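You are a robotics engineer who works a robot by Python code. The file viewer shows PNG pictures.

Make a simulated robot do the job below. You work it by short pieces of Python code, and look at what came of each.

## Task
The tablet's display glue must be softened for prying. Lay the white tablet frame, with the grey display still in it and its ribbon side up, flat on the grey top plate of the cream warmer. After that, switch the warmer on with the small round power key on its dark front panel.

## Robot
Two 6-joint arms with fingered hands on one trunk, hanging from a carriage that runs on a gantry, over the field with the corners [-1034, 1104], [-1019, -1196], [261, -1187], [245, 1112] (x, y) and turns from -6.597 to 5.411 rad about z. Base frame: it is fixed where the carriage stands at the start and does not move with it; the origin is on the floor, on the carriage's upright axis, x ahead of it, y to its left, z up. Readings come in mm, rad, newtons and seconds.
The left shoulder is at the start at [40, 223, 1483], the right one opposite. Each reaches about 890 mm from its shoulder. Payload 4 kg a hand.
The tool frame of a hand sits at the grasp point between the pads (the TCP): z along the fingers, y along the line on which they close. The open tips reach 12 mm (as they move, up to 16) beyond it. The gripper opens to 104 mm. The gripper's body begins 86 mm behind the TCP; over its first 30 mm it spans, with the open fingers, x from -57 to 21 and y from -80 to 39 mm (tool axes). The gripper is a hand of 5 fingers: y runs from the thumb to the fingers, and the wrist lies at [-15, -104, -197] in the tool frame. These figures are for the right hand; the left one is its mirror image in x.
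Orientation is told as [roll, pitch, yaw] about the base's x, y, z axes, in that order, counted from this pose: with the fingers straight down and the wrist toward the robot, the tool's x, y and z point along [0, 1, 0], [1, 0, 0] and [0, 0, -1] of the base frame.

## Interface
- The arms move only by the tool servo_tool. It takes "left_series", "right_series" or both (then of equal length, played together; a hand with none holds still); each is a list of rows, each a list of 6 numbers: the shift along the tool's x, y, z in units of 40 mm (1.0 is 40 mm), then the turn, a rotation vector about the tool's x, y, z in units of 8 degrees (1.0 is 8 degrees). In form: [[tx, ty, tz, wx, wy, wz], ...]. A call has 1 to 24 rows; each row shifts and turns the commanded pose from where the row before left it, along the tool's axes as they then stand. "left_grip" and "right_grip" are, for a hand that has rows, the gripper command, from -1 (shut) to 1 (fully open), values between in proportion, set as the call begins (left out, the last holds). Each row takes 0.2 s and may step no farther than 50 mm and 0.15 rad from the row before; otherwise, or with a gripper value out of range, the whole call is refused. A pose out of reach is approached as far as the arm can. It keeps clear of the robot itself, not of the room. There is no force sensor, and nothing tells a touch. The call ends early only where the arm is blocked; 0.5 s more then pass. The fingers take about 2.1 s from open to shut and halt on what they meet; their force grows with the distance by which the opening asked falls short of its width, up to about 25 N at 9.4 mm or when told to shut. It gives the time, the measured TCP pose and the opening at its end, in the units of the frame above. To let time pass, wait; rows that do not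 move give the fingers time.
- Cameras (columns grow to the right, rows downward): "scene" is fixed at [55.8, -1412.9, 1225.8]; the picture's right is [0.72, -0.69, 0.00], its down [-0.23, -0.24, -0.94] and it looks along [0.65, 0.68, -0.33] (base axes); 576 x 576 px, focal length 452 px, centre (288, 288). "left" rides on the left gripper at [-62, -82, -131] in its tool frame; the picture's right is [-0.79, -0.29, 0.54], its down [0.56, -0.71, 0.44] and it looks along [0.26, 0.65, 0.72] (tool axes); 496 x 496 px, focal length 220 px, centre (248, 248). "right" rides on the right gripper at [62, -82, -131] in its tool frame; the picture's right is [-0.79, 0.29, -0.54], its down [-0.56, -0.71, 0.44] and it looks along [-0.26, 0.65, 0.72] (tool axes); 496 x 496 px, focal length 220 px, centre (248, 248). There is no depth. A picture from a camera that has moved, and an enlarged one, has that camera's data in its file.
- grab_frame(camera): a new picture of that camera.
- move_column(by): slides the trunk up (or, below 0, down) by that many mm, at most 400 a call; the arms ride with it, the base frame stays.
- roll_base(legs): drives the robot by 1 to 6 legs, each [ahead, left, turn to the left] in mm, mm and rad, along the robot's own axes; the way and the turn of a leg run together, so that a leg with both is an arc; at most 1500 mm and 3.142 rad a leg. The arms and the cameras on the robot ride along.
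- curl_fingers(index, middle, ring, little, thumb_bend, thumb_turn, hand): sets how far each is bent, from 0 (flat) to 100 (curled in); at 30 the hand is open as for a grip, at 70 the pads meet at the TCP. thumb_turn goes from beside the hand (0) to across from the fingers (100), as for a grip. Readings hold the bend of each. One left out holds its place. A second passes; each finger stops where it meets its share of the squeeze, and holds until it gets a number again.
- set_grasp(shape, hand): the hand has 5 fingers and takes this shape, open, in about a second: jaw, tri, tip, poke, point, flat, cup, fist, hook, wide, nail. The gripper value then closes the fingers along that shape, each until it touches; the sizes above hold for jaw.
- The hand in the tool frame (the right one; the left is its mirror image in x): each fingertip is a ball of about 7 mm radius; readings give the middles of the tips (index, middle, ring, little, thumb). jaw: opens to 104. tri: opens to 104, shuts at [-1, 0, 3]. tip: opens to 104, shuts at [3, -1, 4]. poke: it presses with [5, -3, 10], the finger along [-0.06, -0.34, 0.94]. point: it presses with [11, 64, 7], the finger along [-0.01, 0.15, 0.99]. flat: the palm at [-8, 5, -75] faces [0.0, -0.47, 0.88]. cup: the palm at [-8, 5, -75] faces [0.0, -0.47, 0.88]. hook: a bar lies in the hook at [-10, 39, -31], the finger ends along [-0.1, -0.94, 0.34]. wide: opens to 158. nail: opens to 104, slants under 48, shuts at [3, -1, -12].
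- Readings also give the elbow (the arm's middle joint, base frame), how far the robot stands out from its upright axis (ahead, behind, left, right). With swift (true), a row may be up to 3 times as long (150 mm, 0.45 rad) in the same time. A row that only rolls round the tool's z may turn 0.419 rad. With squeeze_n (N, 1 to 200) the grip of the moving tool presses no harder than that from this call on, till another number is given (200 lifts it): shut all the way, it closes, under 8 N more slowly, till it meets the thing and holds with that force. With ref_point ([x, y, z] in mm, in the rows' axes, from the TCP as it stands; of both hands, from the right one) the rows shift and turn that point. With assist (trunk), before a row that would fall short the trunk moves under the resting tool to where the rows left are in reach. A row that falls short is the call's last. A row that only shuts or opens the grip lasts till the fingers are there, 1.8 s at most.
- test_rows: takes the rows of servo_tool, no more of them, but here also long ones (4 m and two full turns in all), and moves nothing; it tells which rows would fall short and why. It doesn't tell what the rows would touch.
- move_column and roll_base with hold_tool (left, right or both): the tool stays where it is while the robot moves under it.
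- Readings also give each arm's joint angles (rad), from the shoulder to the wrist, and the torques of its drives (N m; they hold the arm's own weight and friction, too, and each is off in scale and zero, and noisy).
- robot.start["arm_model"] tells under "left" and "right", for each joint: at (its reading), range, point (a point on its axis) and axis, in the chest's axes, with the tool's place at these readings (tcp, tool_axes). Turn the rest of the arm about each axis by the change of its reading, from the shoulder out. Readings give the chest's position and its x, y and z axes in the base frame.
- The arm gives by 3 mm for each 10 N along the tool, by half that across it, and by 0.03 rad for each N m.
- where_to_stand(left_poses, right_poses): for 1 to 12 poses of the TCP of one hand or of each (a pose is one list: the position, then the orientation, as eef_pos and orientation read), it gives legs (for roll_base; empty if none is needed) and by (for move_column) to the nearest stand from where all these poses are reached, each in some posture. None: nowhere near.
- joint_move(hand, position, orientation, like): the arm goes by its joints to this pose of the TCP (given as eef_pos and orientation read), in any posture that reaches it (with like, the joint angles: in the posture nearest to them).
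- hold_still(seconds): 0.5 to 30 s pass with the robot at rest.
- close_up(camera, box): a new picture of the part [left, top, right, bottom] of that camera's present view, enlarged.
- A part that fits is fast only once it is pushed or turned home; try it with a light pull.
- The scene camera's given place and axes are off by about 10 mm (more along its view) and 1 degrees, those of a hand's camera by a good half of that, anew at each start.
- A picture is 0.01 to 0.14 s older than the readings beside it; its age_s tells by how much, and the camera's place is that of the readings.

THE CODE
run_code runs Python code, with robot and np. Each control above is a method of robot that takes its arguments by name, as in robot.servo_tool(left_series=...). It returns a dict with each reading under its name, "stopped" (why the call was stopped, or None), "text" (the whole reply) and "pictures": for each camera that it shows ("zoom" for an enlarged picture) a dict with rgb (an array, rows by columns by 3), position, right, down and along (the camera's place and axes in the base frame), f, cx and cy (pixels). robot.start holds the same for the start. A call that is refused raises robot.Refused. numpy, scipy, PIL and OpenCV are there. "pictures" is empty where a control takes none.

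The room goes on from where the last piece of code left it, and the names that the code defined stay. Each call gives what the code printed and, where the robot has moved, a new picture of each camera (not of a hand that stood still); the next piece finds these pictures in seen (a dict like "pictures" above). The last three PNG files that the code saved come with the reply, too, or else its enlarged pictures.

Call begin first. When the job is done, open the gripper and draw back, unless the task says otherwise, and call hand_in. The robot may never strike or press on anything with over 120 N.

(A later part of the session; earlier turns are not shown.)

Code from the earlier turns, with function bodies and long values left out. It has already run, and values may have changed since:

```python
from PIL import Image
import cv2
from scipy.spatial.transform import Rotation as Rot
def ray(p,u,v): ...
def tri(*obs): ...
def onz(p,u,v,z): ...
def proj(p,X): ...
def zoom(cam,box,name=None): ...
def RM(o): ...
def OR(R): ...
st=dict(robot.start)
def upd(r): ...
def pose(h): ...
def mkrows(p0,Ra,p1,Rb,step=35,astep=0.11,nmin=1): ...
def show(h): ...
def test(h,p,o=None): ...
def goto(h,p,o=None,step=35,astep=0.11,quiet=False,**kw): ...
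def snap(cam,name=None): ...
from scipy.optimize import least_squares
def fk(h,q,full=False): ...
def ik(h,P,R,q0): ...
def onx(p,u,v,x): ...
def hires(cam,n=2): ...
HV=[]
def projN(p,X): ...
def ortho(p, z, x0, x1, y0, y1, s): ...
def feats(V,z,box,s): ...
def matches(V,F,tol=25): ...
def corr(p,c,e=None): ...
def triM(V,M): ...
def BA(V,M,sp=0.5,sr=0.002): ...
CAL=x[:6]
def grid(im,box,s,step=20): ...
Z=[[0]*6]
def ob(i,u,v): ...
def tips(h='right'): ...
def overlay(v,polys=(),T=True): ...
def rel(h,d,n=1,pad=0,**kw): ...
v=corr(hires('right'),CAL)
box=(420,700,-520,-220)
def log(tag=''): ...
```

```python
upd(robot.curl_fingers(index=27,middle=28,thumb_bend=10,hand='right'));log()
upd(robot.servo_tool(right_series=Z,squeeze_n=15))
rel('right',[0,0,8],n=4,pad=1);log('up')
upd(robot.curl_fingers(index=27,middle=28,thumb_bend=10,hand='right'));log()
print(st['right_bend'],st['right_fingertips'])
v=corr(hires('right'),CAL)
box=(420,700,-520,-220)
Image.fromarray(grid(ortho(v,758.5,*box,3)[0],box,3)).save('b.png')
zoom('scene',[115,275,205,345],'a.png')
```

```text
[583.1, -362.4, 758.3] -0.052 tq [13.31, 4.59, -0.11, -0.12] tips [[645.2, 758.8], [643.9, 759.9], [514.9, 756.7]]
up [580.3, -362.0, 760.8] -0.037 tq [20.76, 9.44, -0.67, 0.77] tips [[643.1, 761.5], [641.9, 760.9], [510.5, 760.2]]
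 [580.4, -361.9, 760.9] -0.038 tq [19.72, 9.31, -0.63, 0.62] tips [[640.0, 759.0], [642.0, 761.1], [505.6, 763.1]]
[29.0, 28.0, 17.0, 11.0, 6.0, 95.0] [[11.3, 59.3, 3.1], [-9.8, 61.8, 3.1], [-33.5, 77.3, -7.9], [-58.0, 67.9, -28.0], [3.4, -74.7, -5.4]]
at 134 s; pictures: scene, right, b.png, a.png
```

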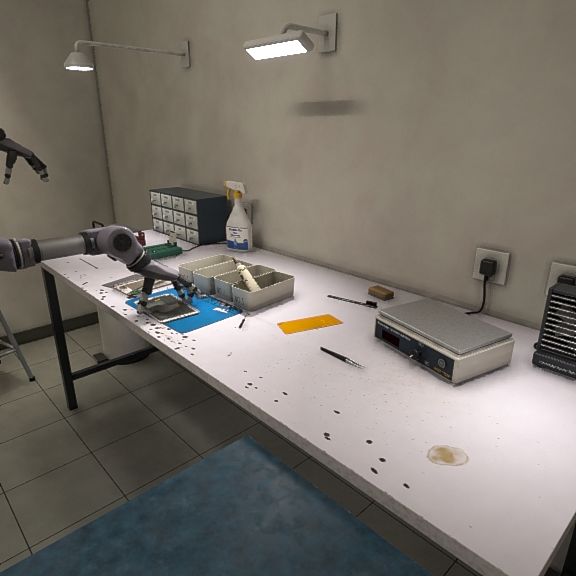

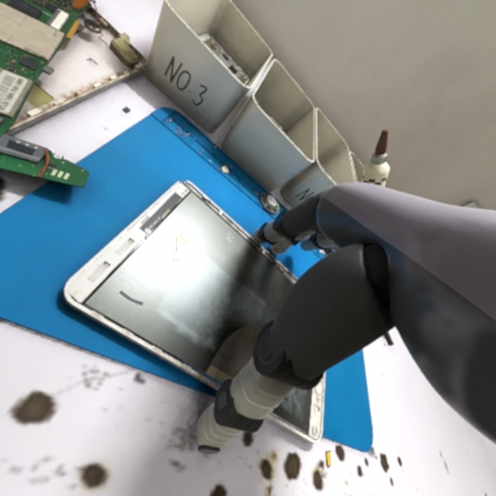

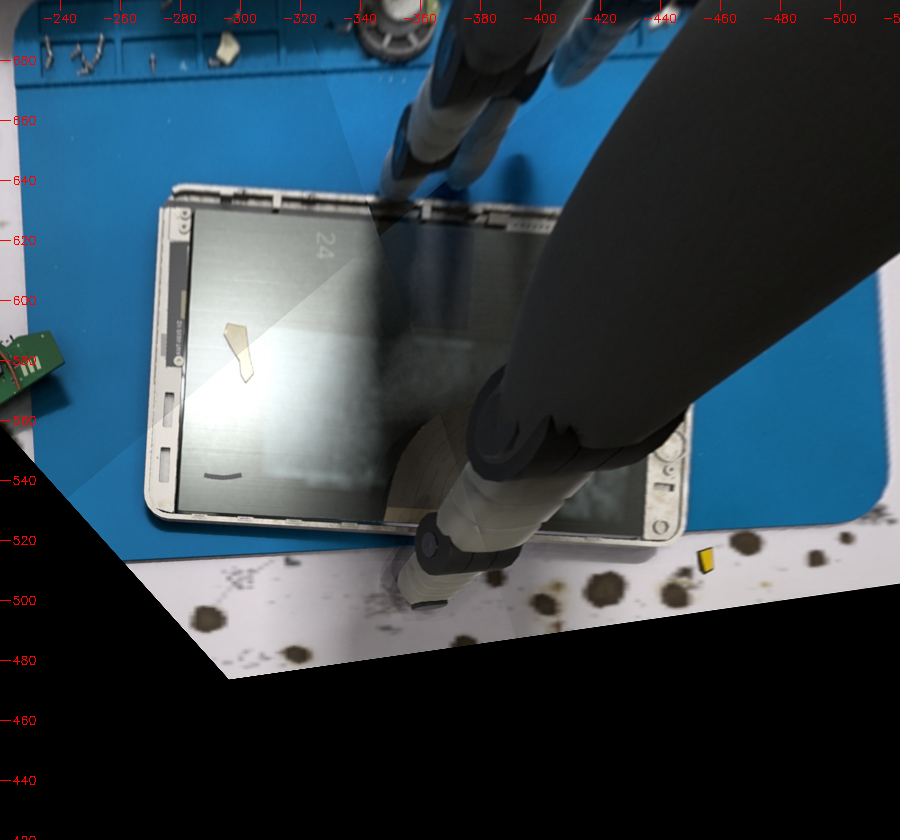

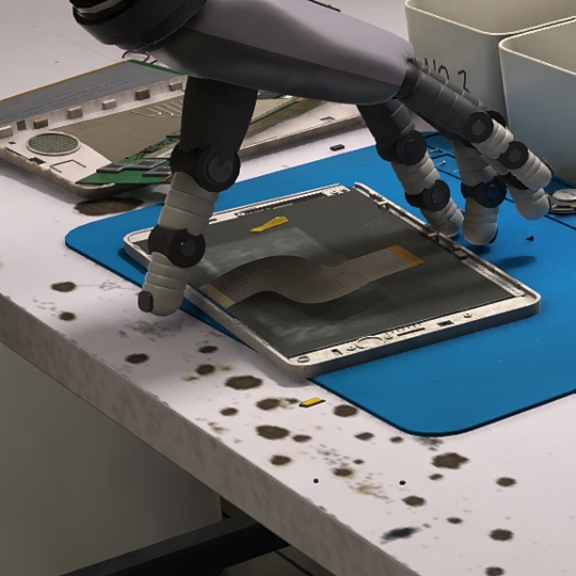

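```python
rel('right',[0,0,-2],pad=1);log()
for i in range(4):
    rel('right',[-8,0.7,0],n=4,pad=0);log('drag')
    if tips()[:2,2].mean()>761.8: break
v=corr(hires('right'),CAL)
Image.fromarray(grid(ortho(v,758.5,*box,3)[0],box,3)).save('b.png')
zoom('scene',[115,275,205,345],'a.png')
zoom('right',[220,200,320,300],'c.png')
```

```text
[579.3, -362.8, 759.4] -0.046 tq [17.16, 7.86, -0.51, 0.34] tips [[638.9, 758.0], [642.6, 759.9], [504.5, 761.0]]
drag [572.4, -360.9, 759.5] -0.04 tq [16.03, 8.12, -0.58, 0.12] tips [[636.9, 759.6], [636.6, 759.8], [497.6, 761.6]]
drag [566.3, -360.1, 760.2] -0.045 tq [14.16, 7.17, -0.53, -0.03] tips [[628.9, 759.4], [628.1, 759.7], [491.5, 761.9]]
drag [557.6, -360.6, 760.7] -0.045 tq [13.53, 7.42, -0.51, -0.04] tips [[620.2, 759.9], [619.4, 760.2], [482.8, 762.4]]
drag [548.3, -359.7, 761.3] -0.043 tq [14.23, 7.28, -0.49, -0.06] tips [[613.7, 762.8], [610.1, 760.7], [473.5, 763.1]]
at 141 s; pictures: scene, right, b.png, a.png, c.png
```

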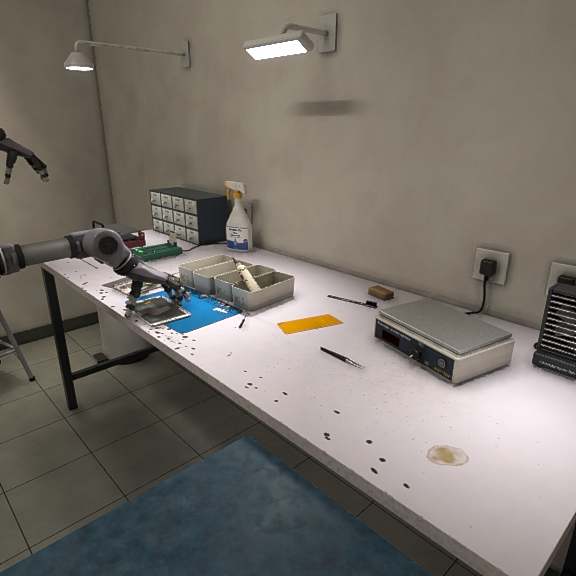

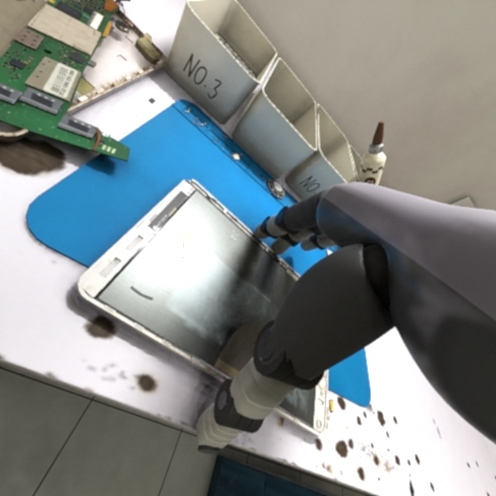

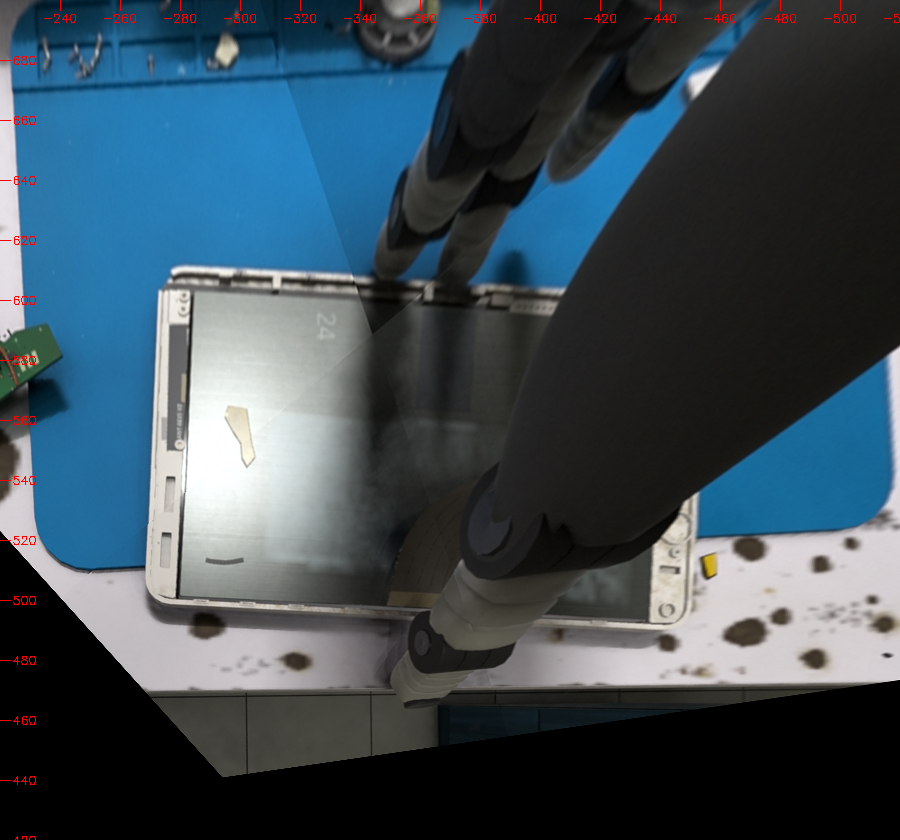

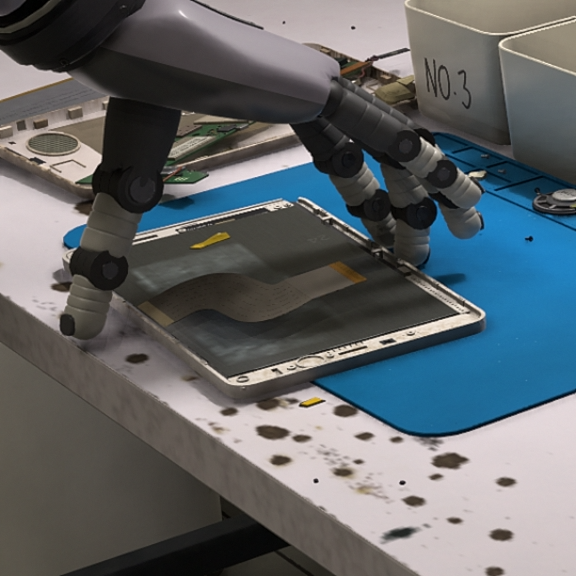

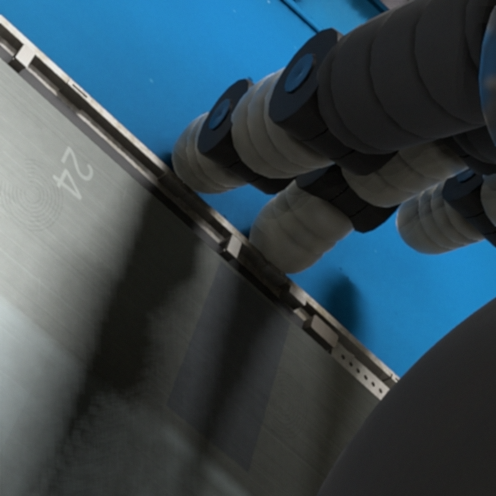

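```python
def relR(h,d,w,n=1,pad=0,**kw):
    p,R=pose(h);rows=mkrows(p,R,p+np.array(d,float),Rot.from_rotvec(w).as_matrix()@R,nmin=n)
    return upd(robot.servo_tool(**{h+'_series':rows+[[0]*6]*pad},**kw))
relR('right',[5,1,1],[0,0,0.04],n=2,pad=1);log('back')
upd(robot.curl_fingers(index=28,middle=28,hand='right'));log()
rel('right',[0,0,-2],pad=1);log('down')
for i in range(3):
    rel('right',[-8,0.7,0],n=3,pad=0);log('drag')
    if tips()[:2,2].mean()>762: break
v=corr(hires('right'),CAL)
Image.fromarray(grid(ortho(v,758.5,*box,3)[0],box,3)).save('b.png')
zoom('scene',[105,275,195,345],'a.png')
zoom('right',[220,200,320,300],'c.png')
```

```text
back [551.3, -359.1, 761.3] -0.047 tq [16.81, 7.95, -0.39, 0.66] tips [[612.2, 761.2], [612.1, 760.2], [476.4, 762.8]]
 [552.6, -359.0, 758.7] -0.043 tq [17.85, 8.85, -0.61, 0.59] tips [[613.6, 758.3], [614.5, 759.6], [477.7, 760.5]]
down [552.0, -358.0, 759.0] -0.046 tq [16.6, 7.96, -0.47, 0.22] tips [[612.1, 759.0], [614.9, 759.8], [477.1, 760.6]]
drag [547.2, -358.4, 759.4] -0.049 tq [12.96, 7.26, -0.5, -0.27] tips [[608.4, 759.4], [609.4, 759.1], [472.3, 760.8]]
drag [539.0, -357.4, 759.2] -0.048 tq [12.5, 7.81, -0.54, -0.18] tips [[600.2, 759.1], [600.0, 759.6], [464.1, 760.7]]
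drag [529.7, -356.2, 758.2] -0.042 tq [14.22, 8.59, -0.61, 0.22] tips [[593.0, 758.2], [593.2, 758.6], [454.8, 760.1]]
at 149 s; pictures: scene, right, b.png, a.png, c.png
```

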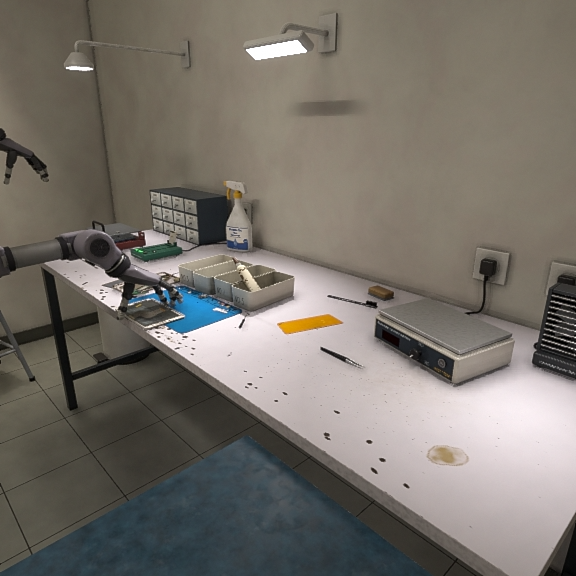

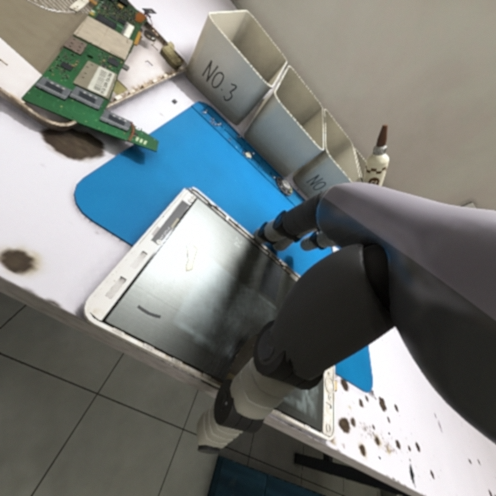

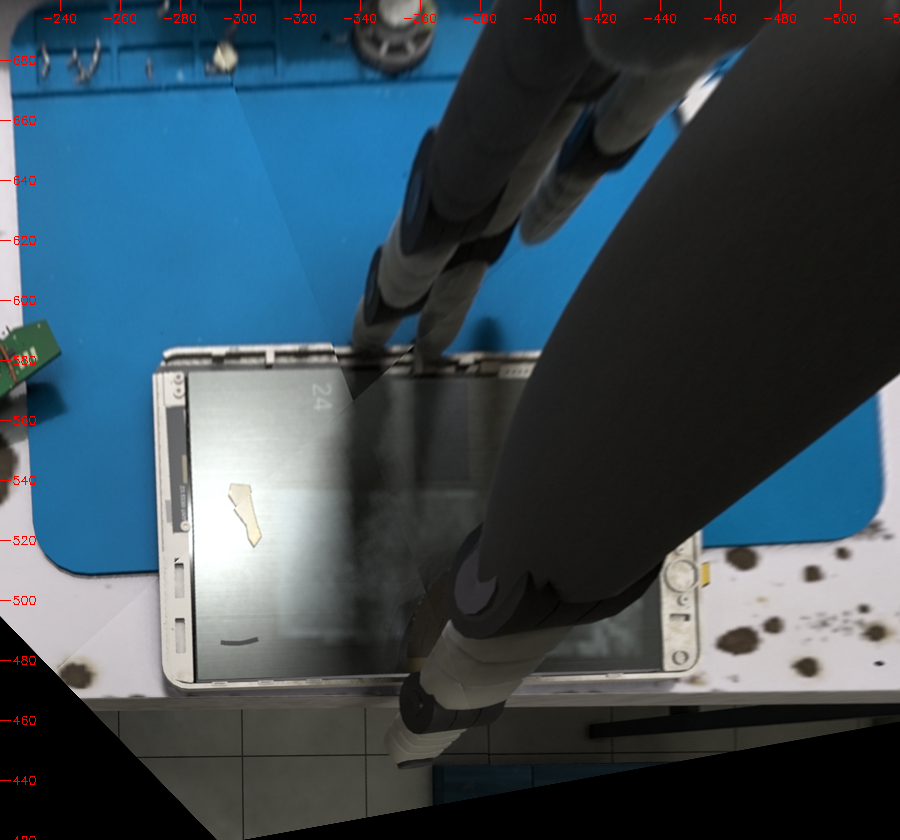

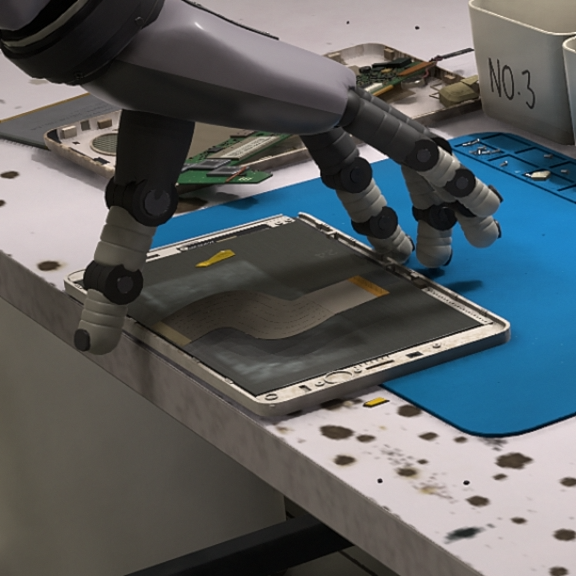

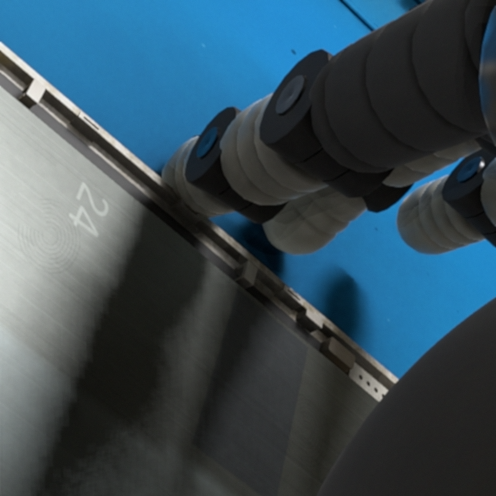

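```python
upd(robot.hold_still(seconds=0.5));log();print(st['right_bend'])
upd(robot.curl_fingers(index=28,middle=29,hand='right'));log();print(st['right_bend'])
for i in range(3):
    rel('right',[-6.5,0.5,0],n=3,pad=0);log('drag')
    if tips()[:2,2].mean()>762: break
upd(robot.hold_still(seconds=1));log()
v=corr(hires('right'),CAL)
Image.fromarray(grid(ortho(v,758.5,*box,3)[0],box,3)).save('b.png')
zoom('scene',[105,275,195,345],'a.png')
zoom('right',[220,200,320,300],'c.png')
```

```text
[528.1, -356.1, 759.0] -0.046 tq [13.57, 8.33, -0.58, 0.19] tips [[590.3, 758.7], [591.3, 759.2], [453.2, 760.6]]
[28.0, 28.0, 17.0, 11.0, 5.0, 95.0]
 [529.8, -354.9, 759.9] -0.049 tq [12.18, 7.45, -0.54, 0.07] tips [[587.0, 759.1], [591.1, 758.0], [454.9, 761.3]]
[32.0, 29.0, 17.0, 11.0, 5.0, 95.0]
drag [523.9, -355.8, 759.6] -0.049 tq [11.41, 7.38, -0.47, -0.1] tips [[585.1, 759.7], [588.3, 759.8], [449.0, 761.0]]
drag [515.4, -356.0, 759.5] -0.046 tq [10.25, 6.93, -0.47, -0.22] tips [[575.1, 759.2], [578.1, 759.3], [440.5, 761.1]]
drag [510.9, -353.3, 759.1] -0.047 tq [9.28, 6.41, -0.51, -0.22] tips [[568.6, 758.0], [573.6, 759.0], [436.0, 760.6]]
 [509.9, -353.1, 758.7] -0.045 tq [11.33, 7.56, -0.54, 0.01] tips [[568.6, 756.8], [572.8, 758.7], [435.0, 760.4]]
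at 155 s; pictures: scene, right, b.png, a.png, c.png
```

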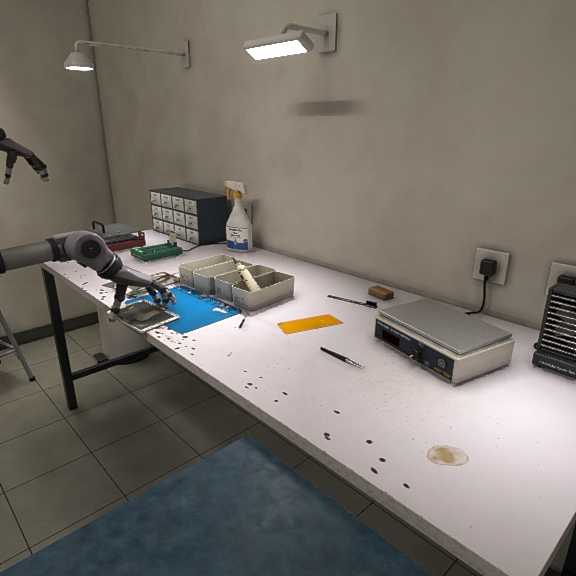

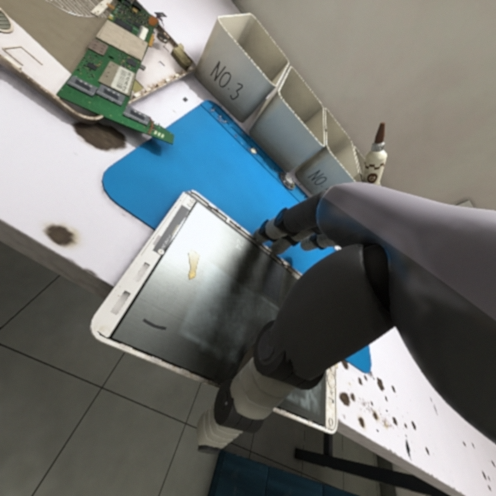

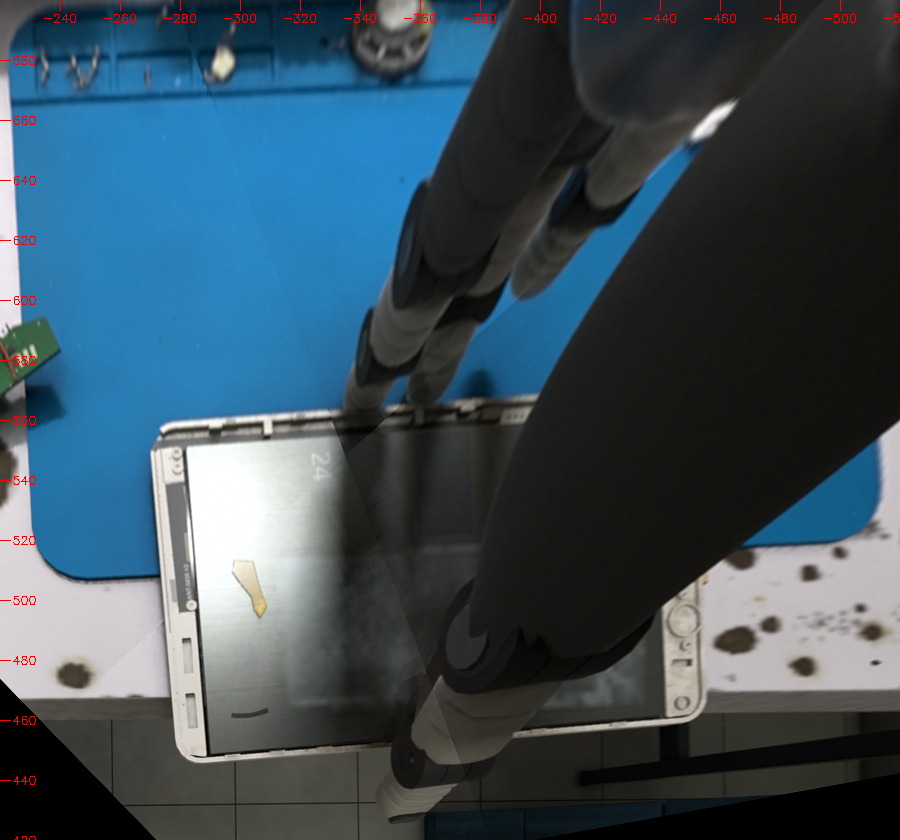

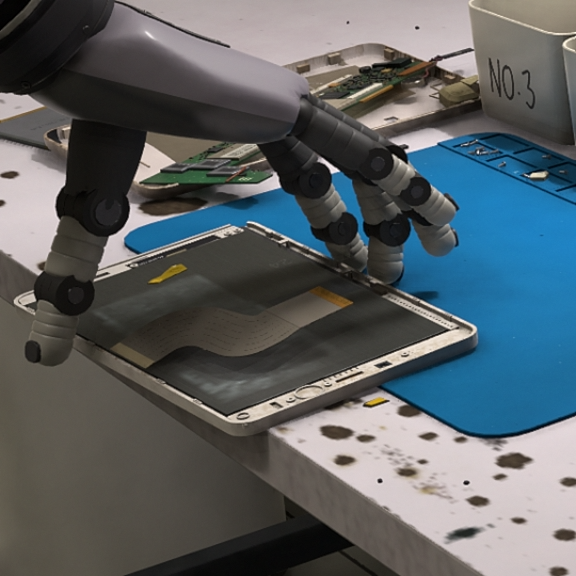

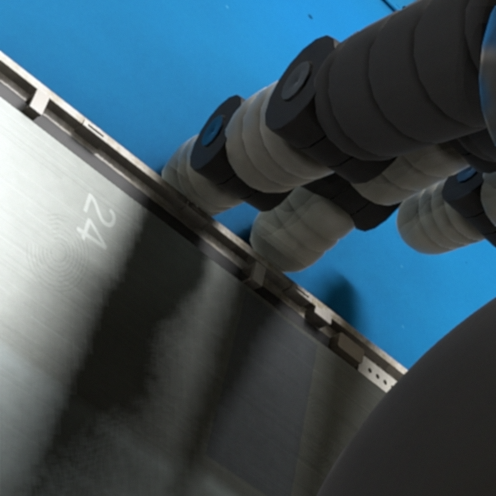

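```python
upd(robot.curl_fingers(index=26,middle=26,hand='right'))
rel('right',[5,0,4],n=3)
rel('right',[0,0,40],n=4,pad=1)
NV=[]
for p,o in [([490,-450,880],[0,0,0]),([540,-440,900],[0.2,0.25,0]),([420,-440,840],[0,-0.25,0.1]),([470,-520,880],[0,0,0.6])]:
    goto('right',p,o);upd(robot.hold_still(seconds=0.5));NV.append(hires('right'))
AV=HV+NV
F2=feats(NV,755,(440,720,-600,-200),3);M2=matches(NV,F2,tol=15)
def BA2(V,M,sp=0.7,sr=0.002):
    n=len(V)
    def VV(x): return [corr(v,CAL,x[6*i:6+6*i]) for i,v in enumerate(V)]
    def f(x):
        X,e,nn=triM(VV(x),M);e=e/0.4;e=np.sign(e)*np.sqrt(np.log1p(e*e))
        return np.r_[e,(x.reshape(n,6)/np.r_[[sp]*3,[sr]*3]).ravel()]
    s=least_squares(f,np.zeros(6*n),x_scale=np.tile(np.r_[1,1,1,.003,.003,.003],n));return VV(s.x)
NC=BA2(NV,M2);X2,e2,nn2=triM(NC,M2);g2=(abs(e2)<0.5)&(nn2>0.25)
box=(430,650,-510,-230)
im=grid(ortho(NC[1],758.5,*box,4)[0],box,4);done=[]
for P in X2[g2]:
    if box[0]<P[0]<box[1] and box[2]<P[1]<box[3] and all(np.linalg.norm(P[:2]-q)>4 for q in done):
        done.append(P[:2]);near=X2[g2][np.linalg.norm(X2[g2][:,:2]-P[:2],axis=1)<2]
        cv2.putText(im,'%.1f'%(np.median(near[:,2])-750.5),(int((box[3]-P[1])*4),int((box[1]-P[0])*4)),0,0.4,(255,0,255),1)
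Image.fromarray(im).save('b.png')
zoom('scene',[105,285,195,345],'a.png')
```

```text
right t 160.6 pos [492.2, -452.3, 879.6] ori [0.0, 0.003, 0.003] w 122.7 q [0.024, 0.445, 0.0, 1.918, 0.374, -1.272, 0.157] stopped None
right t 162.1 pos [538.0, -437.6, 901.0] ori [0.204, 0.253, 0.002] w 122.7 q [0.37, 0.407, 0.0, 1.621, 0.565, -1.58, 0.152] stopped None
right t 164.0 pos [421.6, -440.8, 839.1] ori [0.002, -0.249, 0.102] w 122.7 q [-0.401, 0.548, 0.0, 2.032, 0.335, -0.686, 0.215] stopped None
right t 166.1 pos [469.4, -519.9, 880.4] ori [-0.001, -0.005, 0.602] w 122.7 q [-0.017, 0.878, 0.0, 1.758, 1.187, -1.091, -0.513] stopped None
at 167 s; pictures: scene, right, b.png, a.png
```

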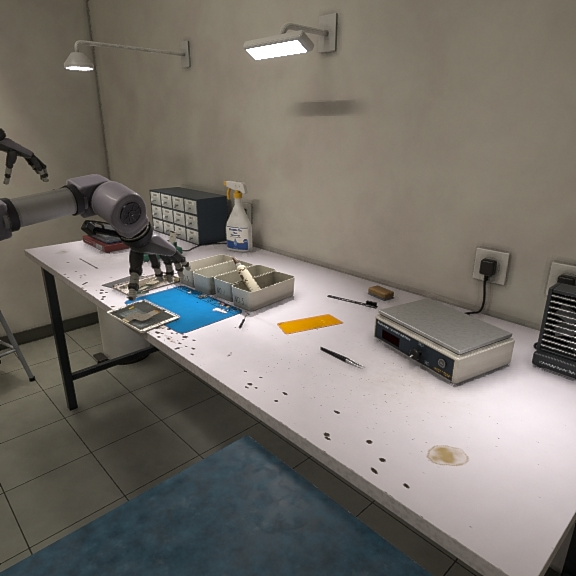

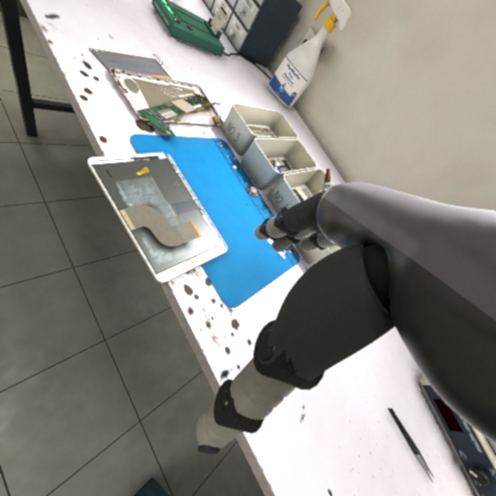

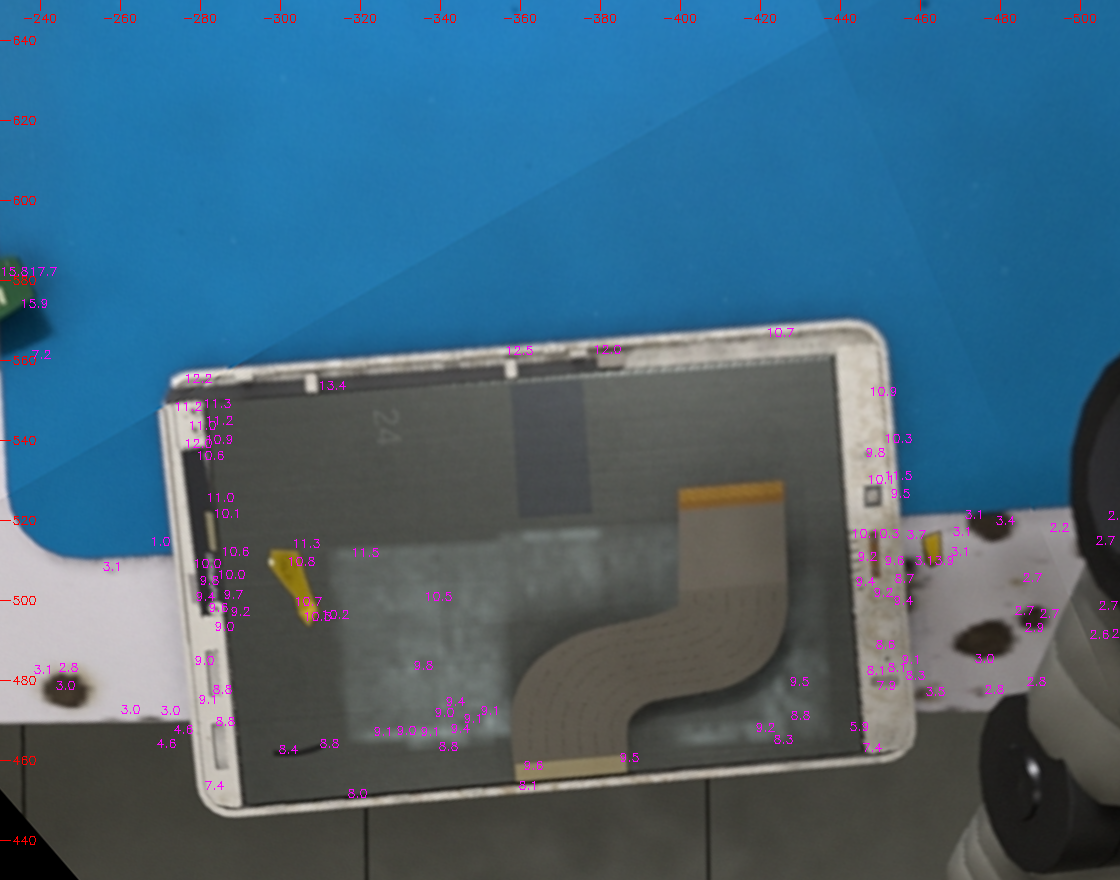

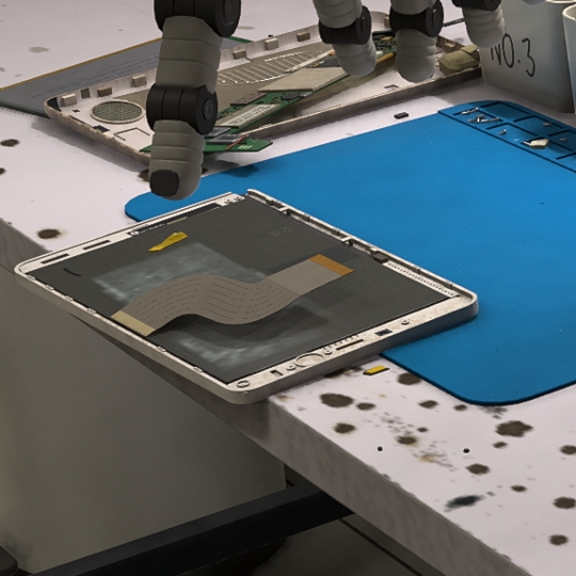

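```python
goto('right',[510,-365,850],[-0.09,-0.085,0.083])
upd(robot.curl_fingers(index=29,middle=29,ring=17,little=12,thumb_bend=10,thumb_turn=100,hand='right'))
goto('right',[515,-364,785],[-0.09,-0.085,0.083],step=20);upd(robot.hold_still(seconds=0.5))
print(st['right_bend'],st['right_fingertips']);print(tips())
d=np.array([576.0,-358.6,770])-tips()[:2].mean(0);print(d)
rel('right',d,n=3,pad=1);log();print(tips())
v=corr(hires('right'),CAL)
Image.fromarray(grid(ortho(v,758.5,*box,4)[0],box,4)).save('b.png')
zoom('scene',[105,275,195,345],'a.png')
```

```text
right t 168.0 pos [509.4, -366.0, 848.5] ori [-0.09, -0.082, 0.075] w 122.7 q [0.044, 0.073, 0.0, 1.861, 0.033, -1.171, -0.073] stopped None
right t 170.6 pos [513.2, -364.2, 786.7] ori [-0.089, -0.087, 0.084] w 116.6 q [0.031, 0.056, 0.0, 1.674, 0.03, -0.967, -0.091] stopped None
[30.0, 28.0, 17.0, 11.0, 11.0, 96.0] [[11.1, 56.2, 2.7], [-9.6, 63.3, 3.9], [-33.5, 77.3, -7.9], [-58.0, 67.9, -28.0], [1.3, -74.5, -4.8]]
[[ 569.632 -348.908  788.321]
 [ 578.323 -368.989  789.58 ]
 [ 592.885 -390.625  804.622]
 [ 583.482 -414.091  825.919]
 [ 439.886 -368.697  785.274]]
[  2.023   0.348 -18.951]
 [518.4, -364.1, 769.3] -0.087 tq [14.35, 9.54, -0.65, 0.85] tips [[573.6, 770.5], [582.3, 771.8], [443.9, 767.5]]
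[[ 573.632 -348.708  770.521]
 [ 582.323 -368.789  771.78 ]
 [ 596.885 -390.425  786.822]
 [ 587.482 -413.891  808.119]
 [ 443.886 -368.497  767.474]]
at 172 s; pictures: scene, right, b.png, a.png
```

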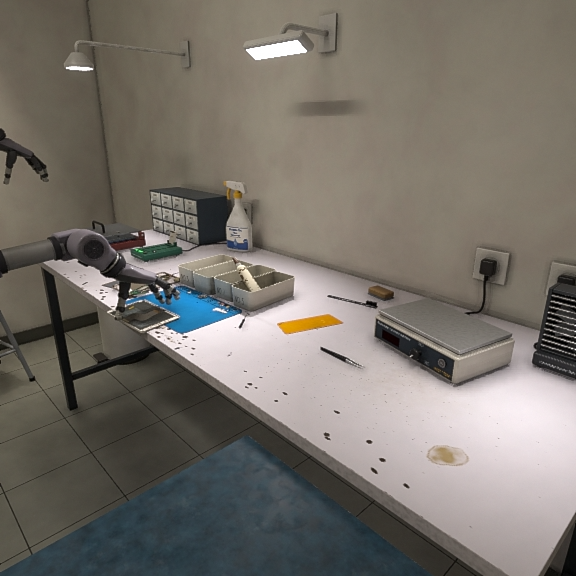

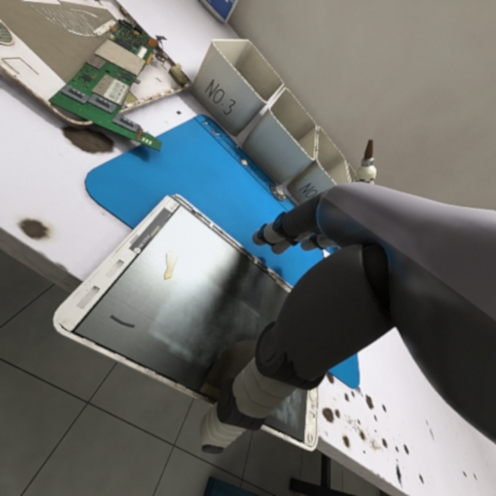

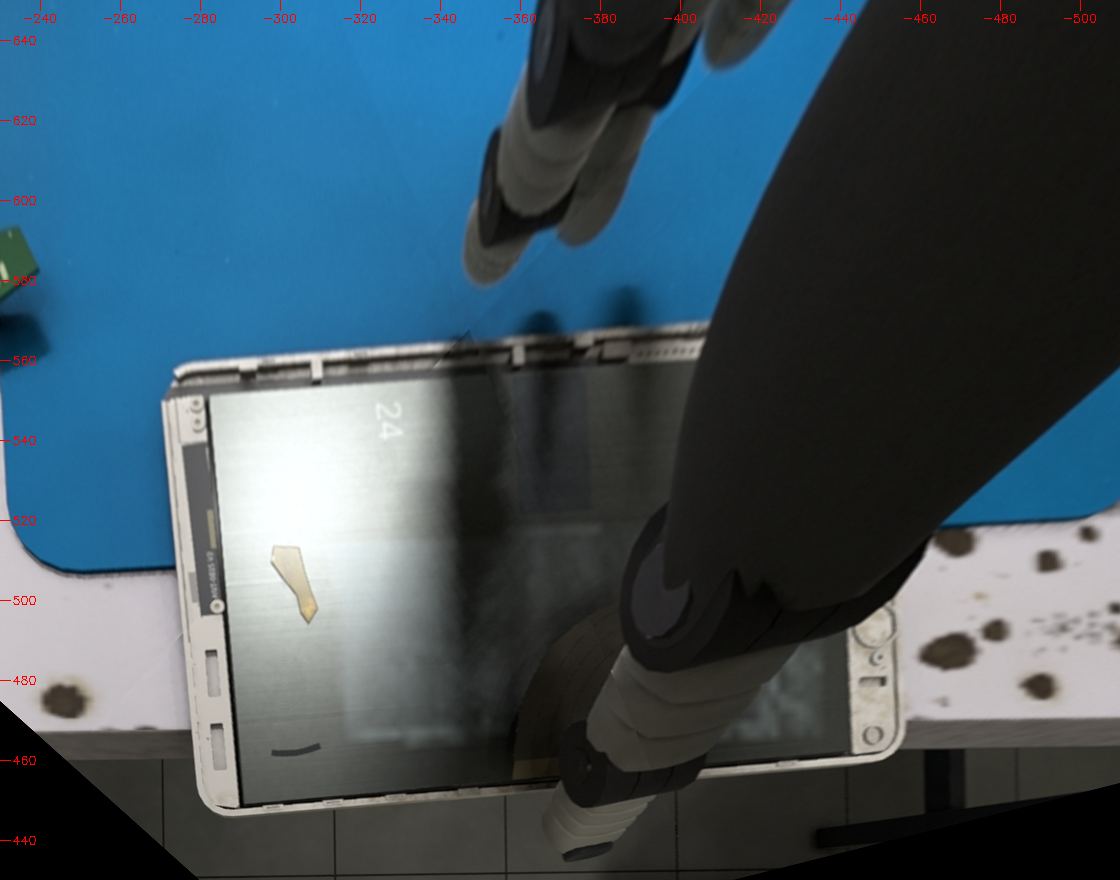

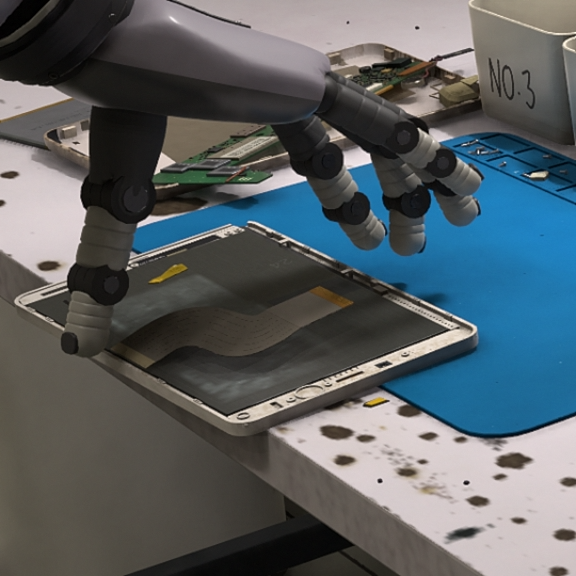

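```python
upd(robot.curl_fingers(index=24,middle=26,thumb_bend=6,hand='right'));print(st['right_bend'],st['right_fingertips'])
upd(robot.curl_fingers(index=28,middle=30,hand='right'));print(st['right_bend'],st['right_fingertips'])
upd(robot.hold_still(seconds=1));print(st['right_bend'],st['right_fingertips']);log()
```

```text
[30.0, 26.0, 17.0, 11.0, 0.0, 96.0] [[11.1, 56.2, 2.7], [-9.6, 66.2, 2.8], [-33.5, 77.3, -7.9], [-58.0, 67.9, -28.0], [1.2, -75.4, -6.0]]
[30.0, 30.0, 17.0, 11.0, 0.0, 96.0] [[11.1, 57.9, 2.9], [-10.1, 58.6, 3.9], [-33.5, 77.3, -7.9], [-58.0, 67.9, -28.0], [1.2, -75.4, -6.0]]
[30.0, 30.0, 17.0, 11.0, 0.0, 96.0] [[11.1, 57.9, 2.9], [-10.1, 58.6, 3.9], [-33.5, 77.3, -7.9], [-58.0, 67.9, -28.0], [1.2, -75.4, -6.0]]
 [518.2, -364.1, 769.0] -0.087 tq [15.31, 9.92, -0.61, 0.76] tips [[575.1, 770.2], [577.5, 771.1], [442.7, 768.3]]
at 175 s; pictures: scene
```

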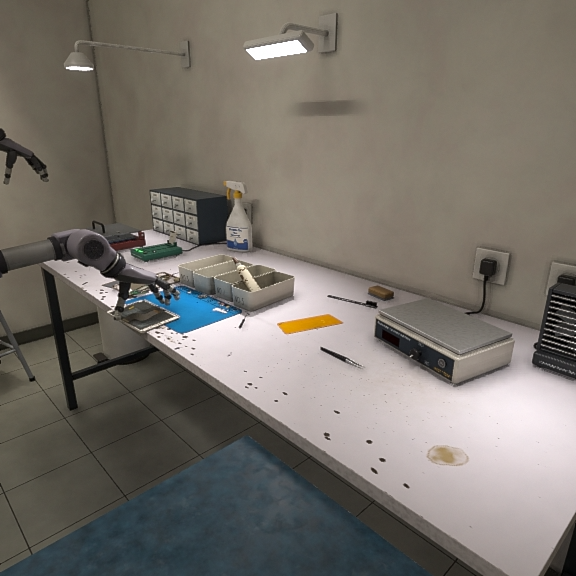

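```python
rel('right',[0,0,40],n=4,pad=1)
upd(robot.set_grasp(shape='wide',hand='right'));print(st['right_bend'],st['right_fingertips'])
upd(robot.servo_tool(right_series=Z*3,right_grip=0.8,squeeze_n=12));print(st['right_bend'],st['right_fingertips'])
upd(robot.curl_fingers(index=28,middle=29,ring=17,little=12,thumb_bend=10,thumb_turn=100,hand='right'));print(st['right_bend'],st['right_fingertips'])
upd(robot.hold_still(seconds=1));print(st['right_bend'],st['right_fingertips']);log()
```

```text
[13.0, 15.0, 13.0, 0.0, 0.0, 96.0] [[13.6, 84.0, -15.3], [-9.8, 84.3, -14.3], [-34.2, 83.1, -15.7], [-58.9, 75.4, -36.0], [1.1, -84.6, -13.2]]
[18.0, 19.0, 17.0, 5.0, 0.0, 96.0] [[12.9, 77.3, -10.1], [-10.8, 78.1, -8.3], [-33.3, 77.7, -11.1], [-58.9, 72.6, -31.3], [-0.6, -78.0, -10.3]]
[25.0, 24.0, 19.0, 12.0, 0.0, 96.0] [[11.8, 67.6, -3.5], [-9.5, 70.3, -0.1], [-33.1, 74.9, -7.4], [-58.1, 68.3, -27.4], [1.1, -74.7, -6.6]]
[31.0, 28.0, 17.0, 12.0, 19.0, 96.0] [[11.1, 58.4, 1.7], [-10.6, 63.2, 3.1], [-33.1, 78.2, -7.4], [-58.1, 68.3, -27.4], [2.7, -72.8, -2.9]]
 [517.5, -362.9, 807.9] -0.087 tq [15.3, 9.66, -0.62, 0.78] tips [[574.8, 810.3], [581.3, 811.3], [444.7, 804.2]]
at 181 s; pictures: scene, right
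```

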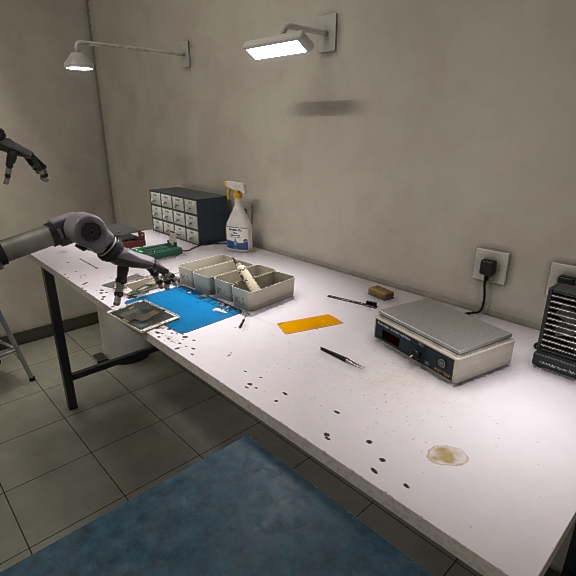

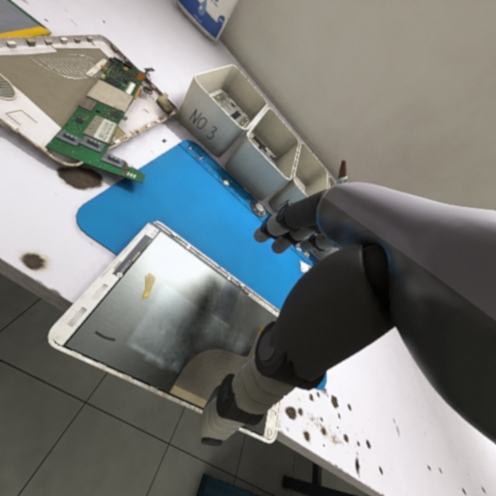

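```python
upd(robot.curl_fingers(middle=30,thumb_bend=3,hand='right'));upd(robot.hold_still(seconds=1));print(st['right_bend'],st['right_fingertips']);log()
d=np.array([574.5,-358.6,769])-tips()[:2].mean(0);print(d)
rel('right',d,n=5,pad=1);log();print(tips())
v=corr(hires('right'),CAL)
Image.fromarray(grid(ortho(v,758.5,*box,4)[0],box,4)).save('b.png')
zoom('scene',[105,275,195,345],'a.png')
```

```text
[30.0, 30.0, 17.0, 12.0, 1.0, 95.0] [[10.8, 57.7, 3.6], [-10.1, 59.2, 4.1], [-33.1, 78.2, -7.4], [-58.1, 68.3, -27.4], [2.3, -76.3, -5.4]]
 [517.5, -362.9, 807.9] -0.087 tq [15.43, 9.82, -0.59, 0.77] tips [[574.3, 808.4], [577.4, 809.9], [441.1, 806.4]]
[ -1.368  -0.503 -40.127]
 [516.1, -365.0, 768.3] -0.087 tq [15.19, 9.92, -0.59, 0.75] tips [[572.9, 768.8], [576.0, 770.3], [439.7, 766.8]]
[[ 572.927 -349.857  768.785]
 [ 576.008 -370.536  770.27 ]
 [ 595.496 -390.895  785.369]
 [ 585.643 -414.906  806.567]
 [ 439.669 -368.501  766.825]]
at 184 s; pictures: scene, right, b.png, a.png
```

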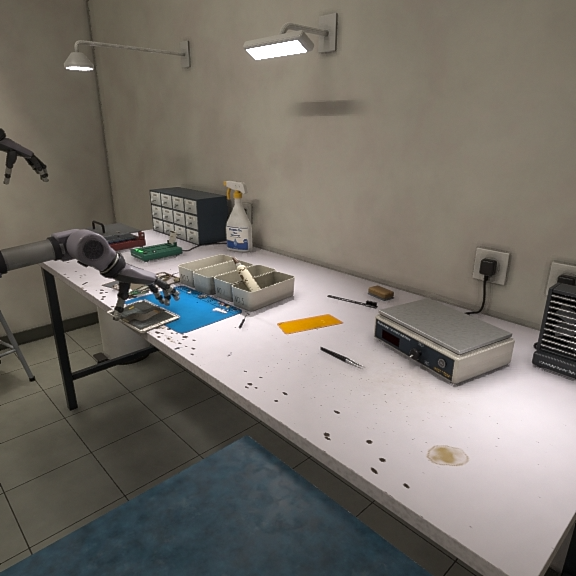

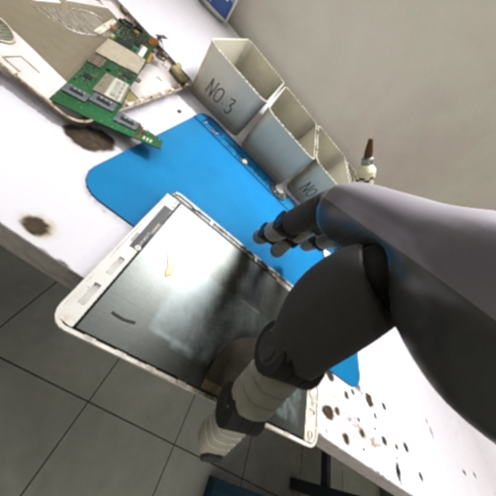

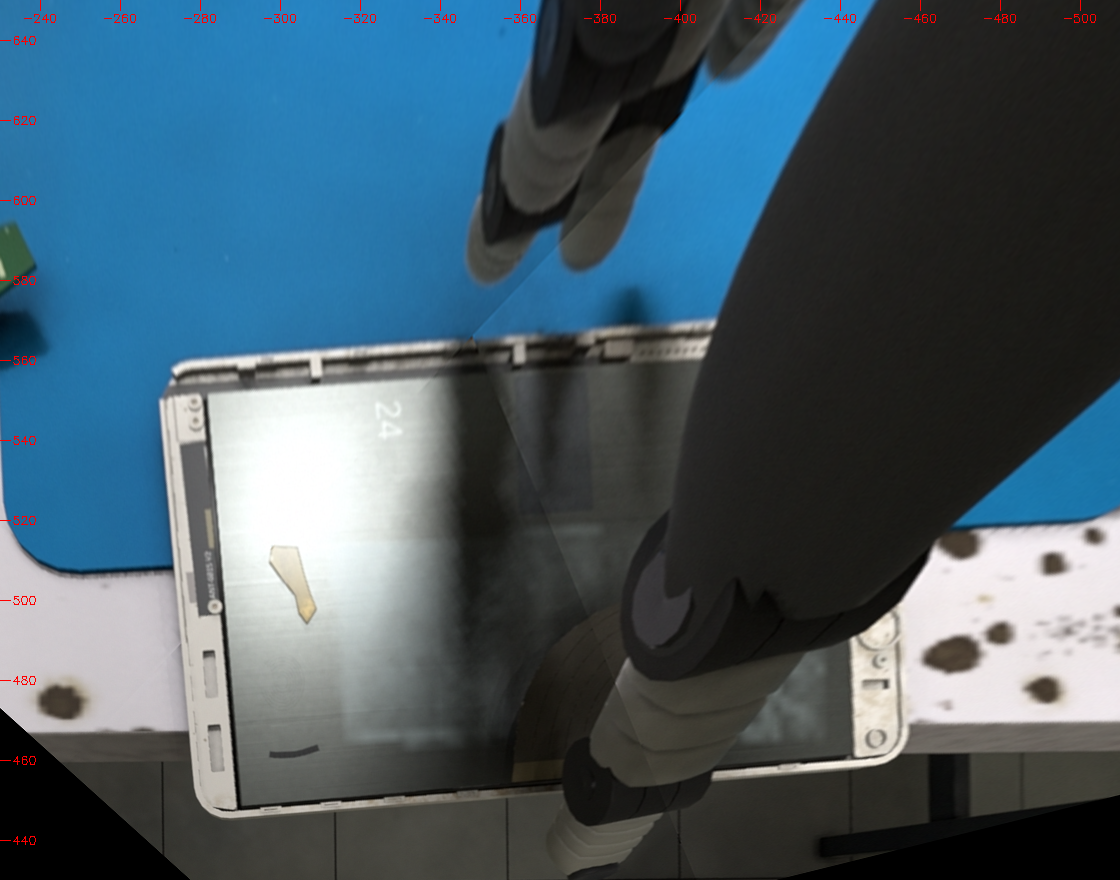

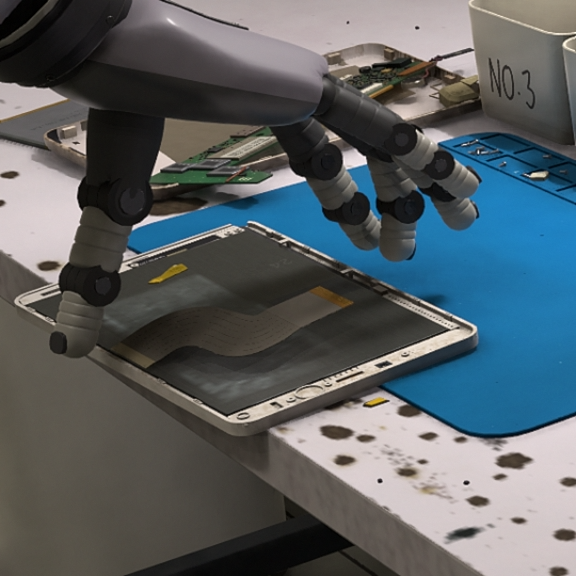

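```python
relR('right',[1,0.5,-4],[0.035,-0.008,0],n=3,pad=1);log()
for i in range(9):
    rel('right',[0,0,-1.2],pad=1);log('down')
    if st['right_joint torques'][5]<0.45: break
zoom('scene',[105,275,195,345],'a.png')
zoom('right',[220,200,320,300],'b.png')
zoom('right',[160,350,280,470],'c.png')
```

```text
[516.2, -363.5, 765.5] -0.095 tq [14.16, 9.87, -0.55, 0.83] tips [[573.6, 767.3], [576.1, 767.6], [439.8, 763.5]]
down [516.7, -365.0, 763.1] -0.095 tq [15.31, 9.78, -0.6, 0.8] tips [[574.1, 764.9], [576.6, 765.2], [440.3, 761.1]]
down [515.3, -364.5, 762.1] -0.095 tq [15.36, 9.73, -0.6, 0.77] tips [[572.7, 763.9], [575.2, 764.2], [438.9, 760.1]]
down [516.4, -363.7, 759.3] -0.095 tq [14.8, 9.64, -0.56, 0.88] tips [[573.8, 761.1], [576.3, 761.4], [440.0, 757.3]]
down [516.1, -365.1, 759.6] -0.095 tq [15.8, 9.85, -0.56, 0.73] tips [[573.5, 761.4], [576.0, 761.7], [439.7, 757.6]]
down [517.2, -365.0, 759.2] -0.095 tq [15.38, 9.72, -0.64, 0.75] tips [[575.9, 761.1], [577.1, 761.3], [440.8, 757.2]]
down [516.3, -363.8, 757.7] -0.095 tq [15.47, 9.49, -0.6, 0.76] tips [[575.0, 759.6], [576.2, 759.8], [439.9, 755.7]]
down [516.4, -363.4, 756.6] -0.1 tq [14.09, 8.17, -0.39, 0.56] tips [[575.2, 758.9], [576.3, 759.0], [440.0, 754.2]]
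down [517.7, -364.3, 755.6] -0.105 tq [11.73, 7.44, -0.38, 0.35] tips [[576.5, 758.1], [577.6, 758.3], [441.3, 752.8]]
at 190 s; pictures: scene, right, a.png, b.png, c.png
```

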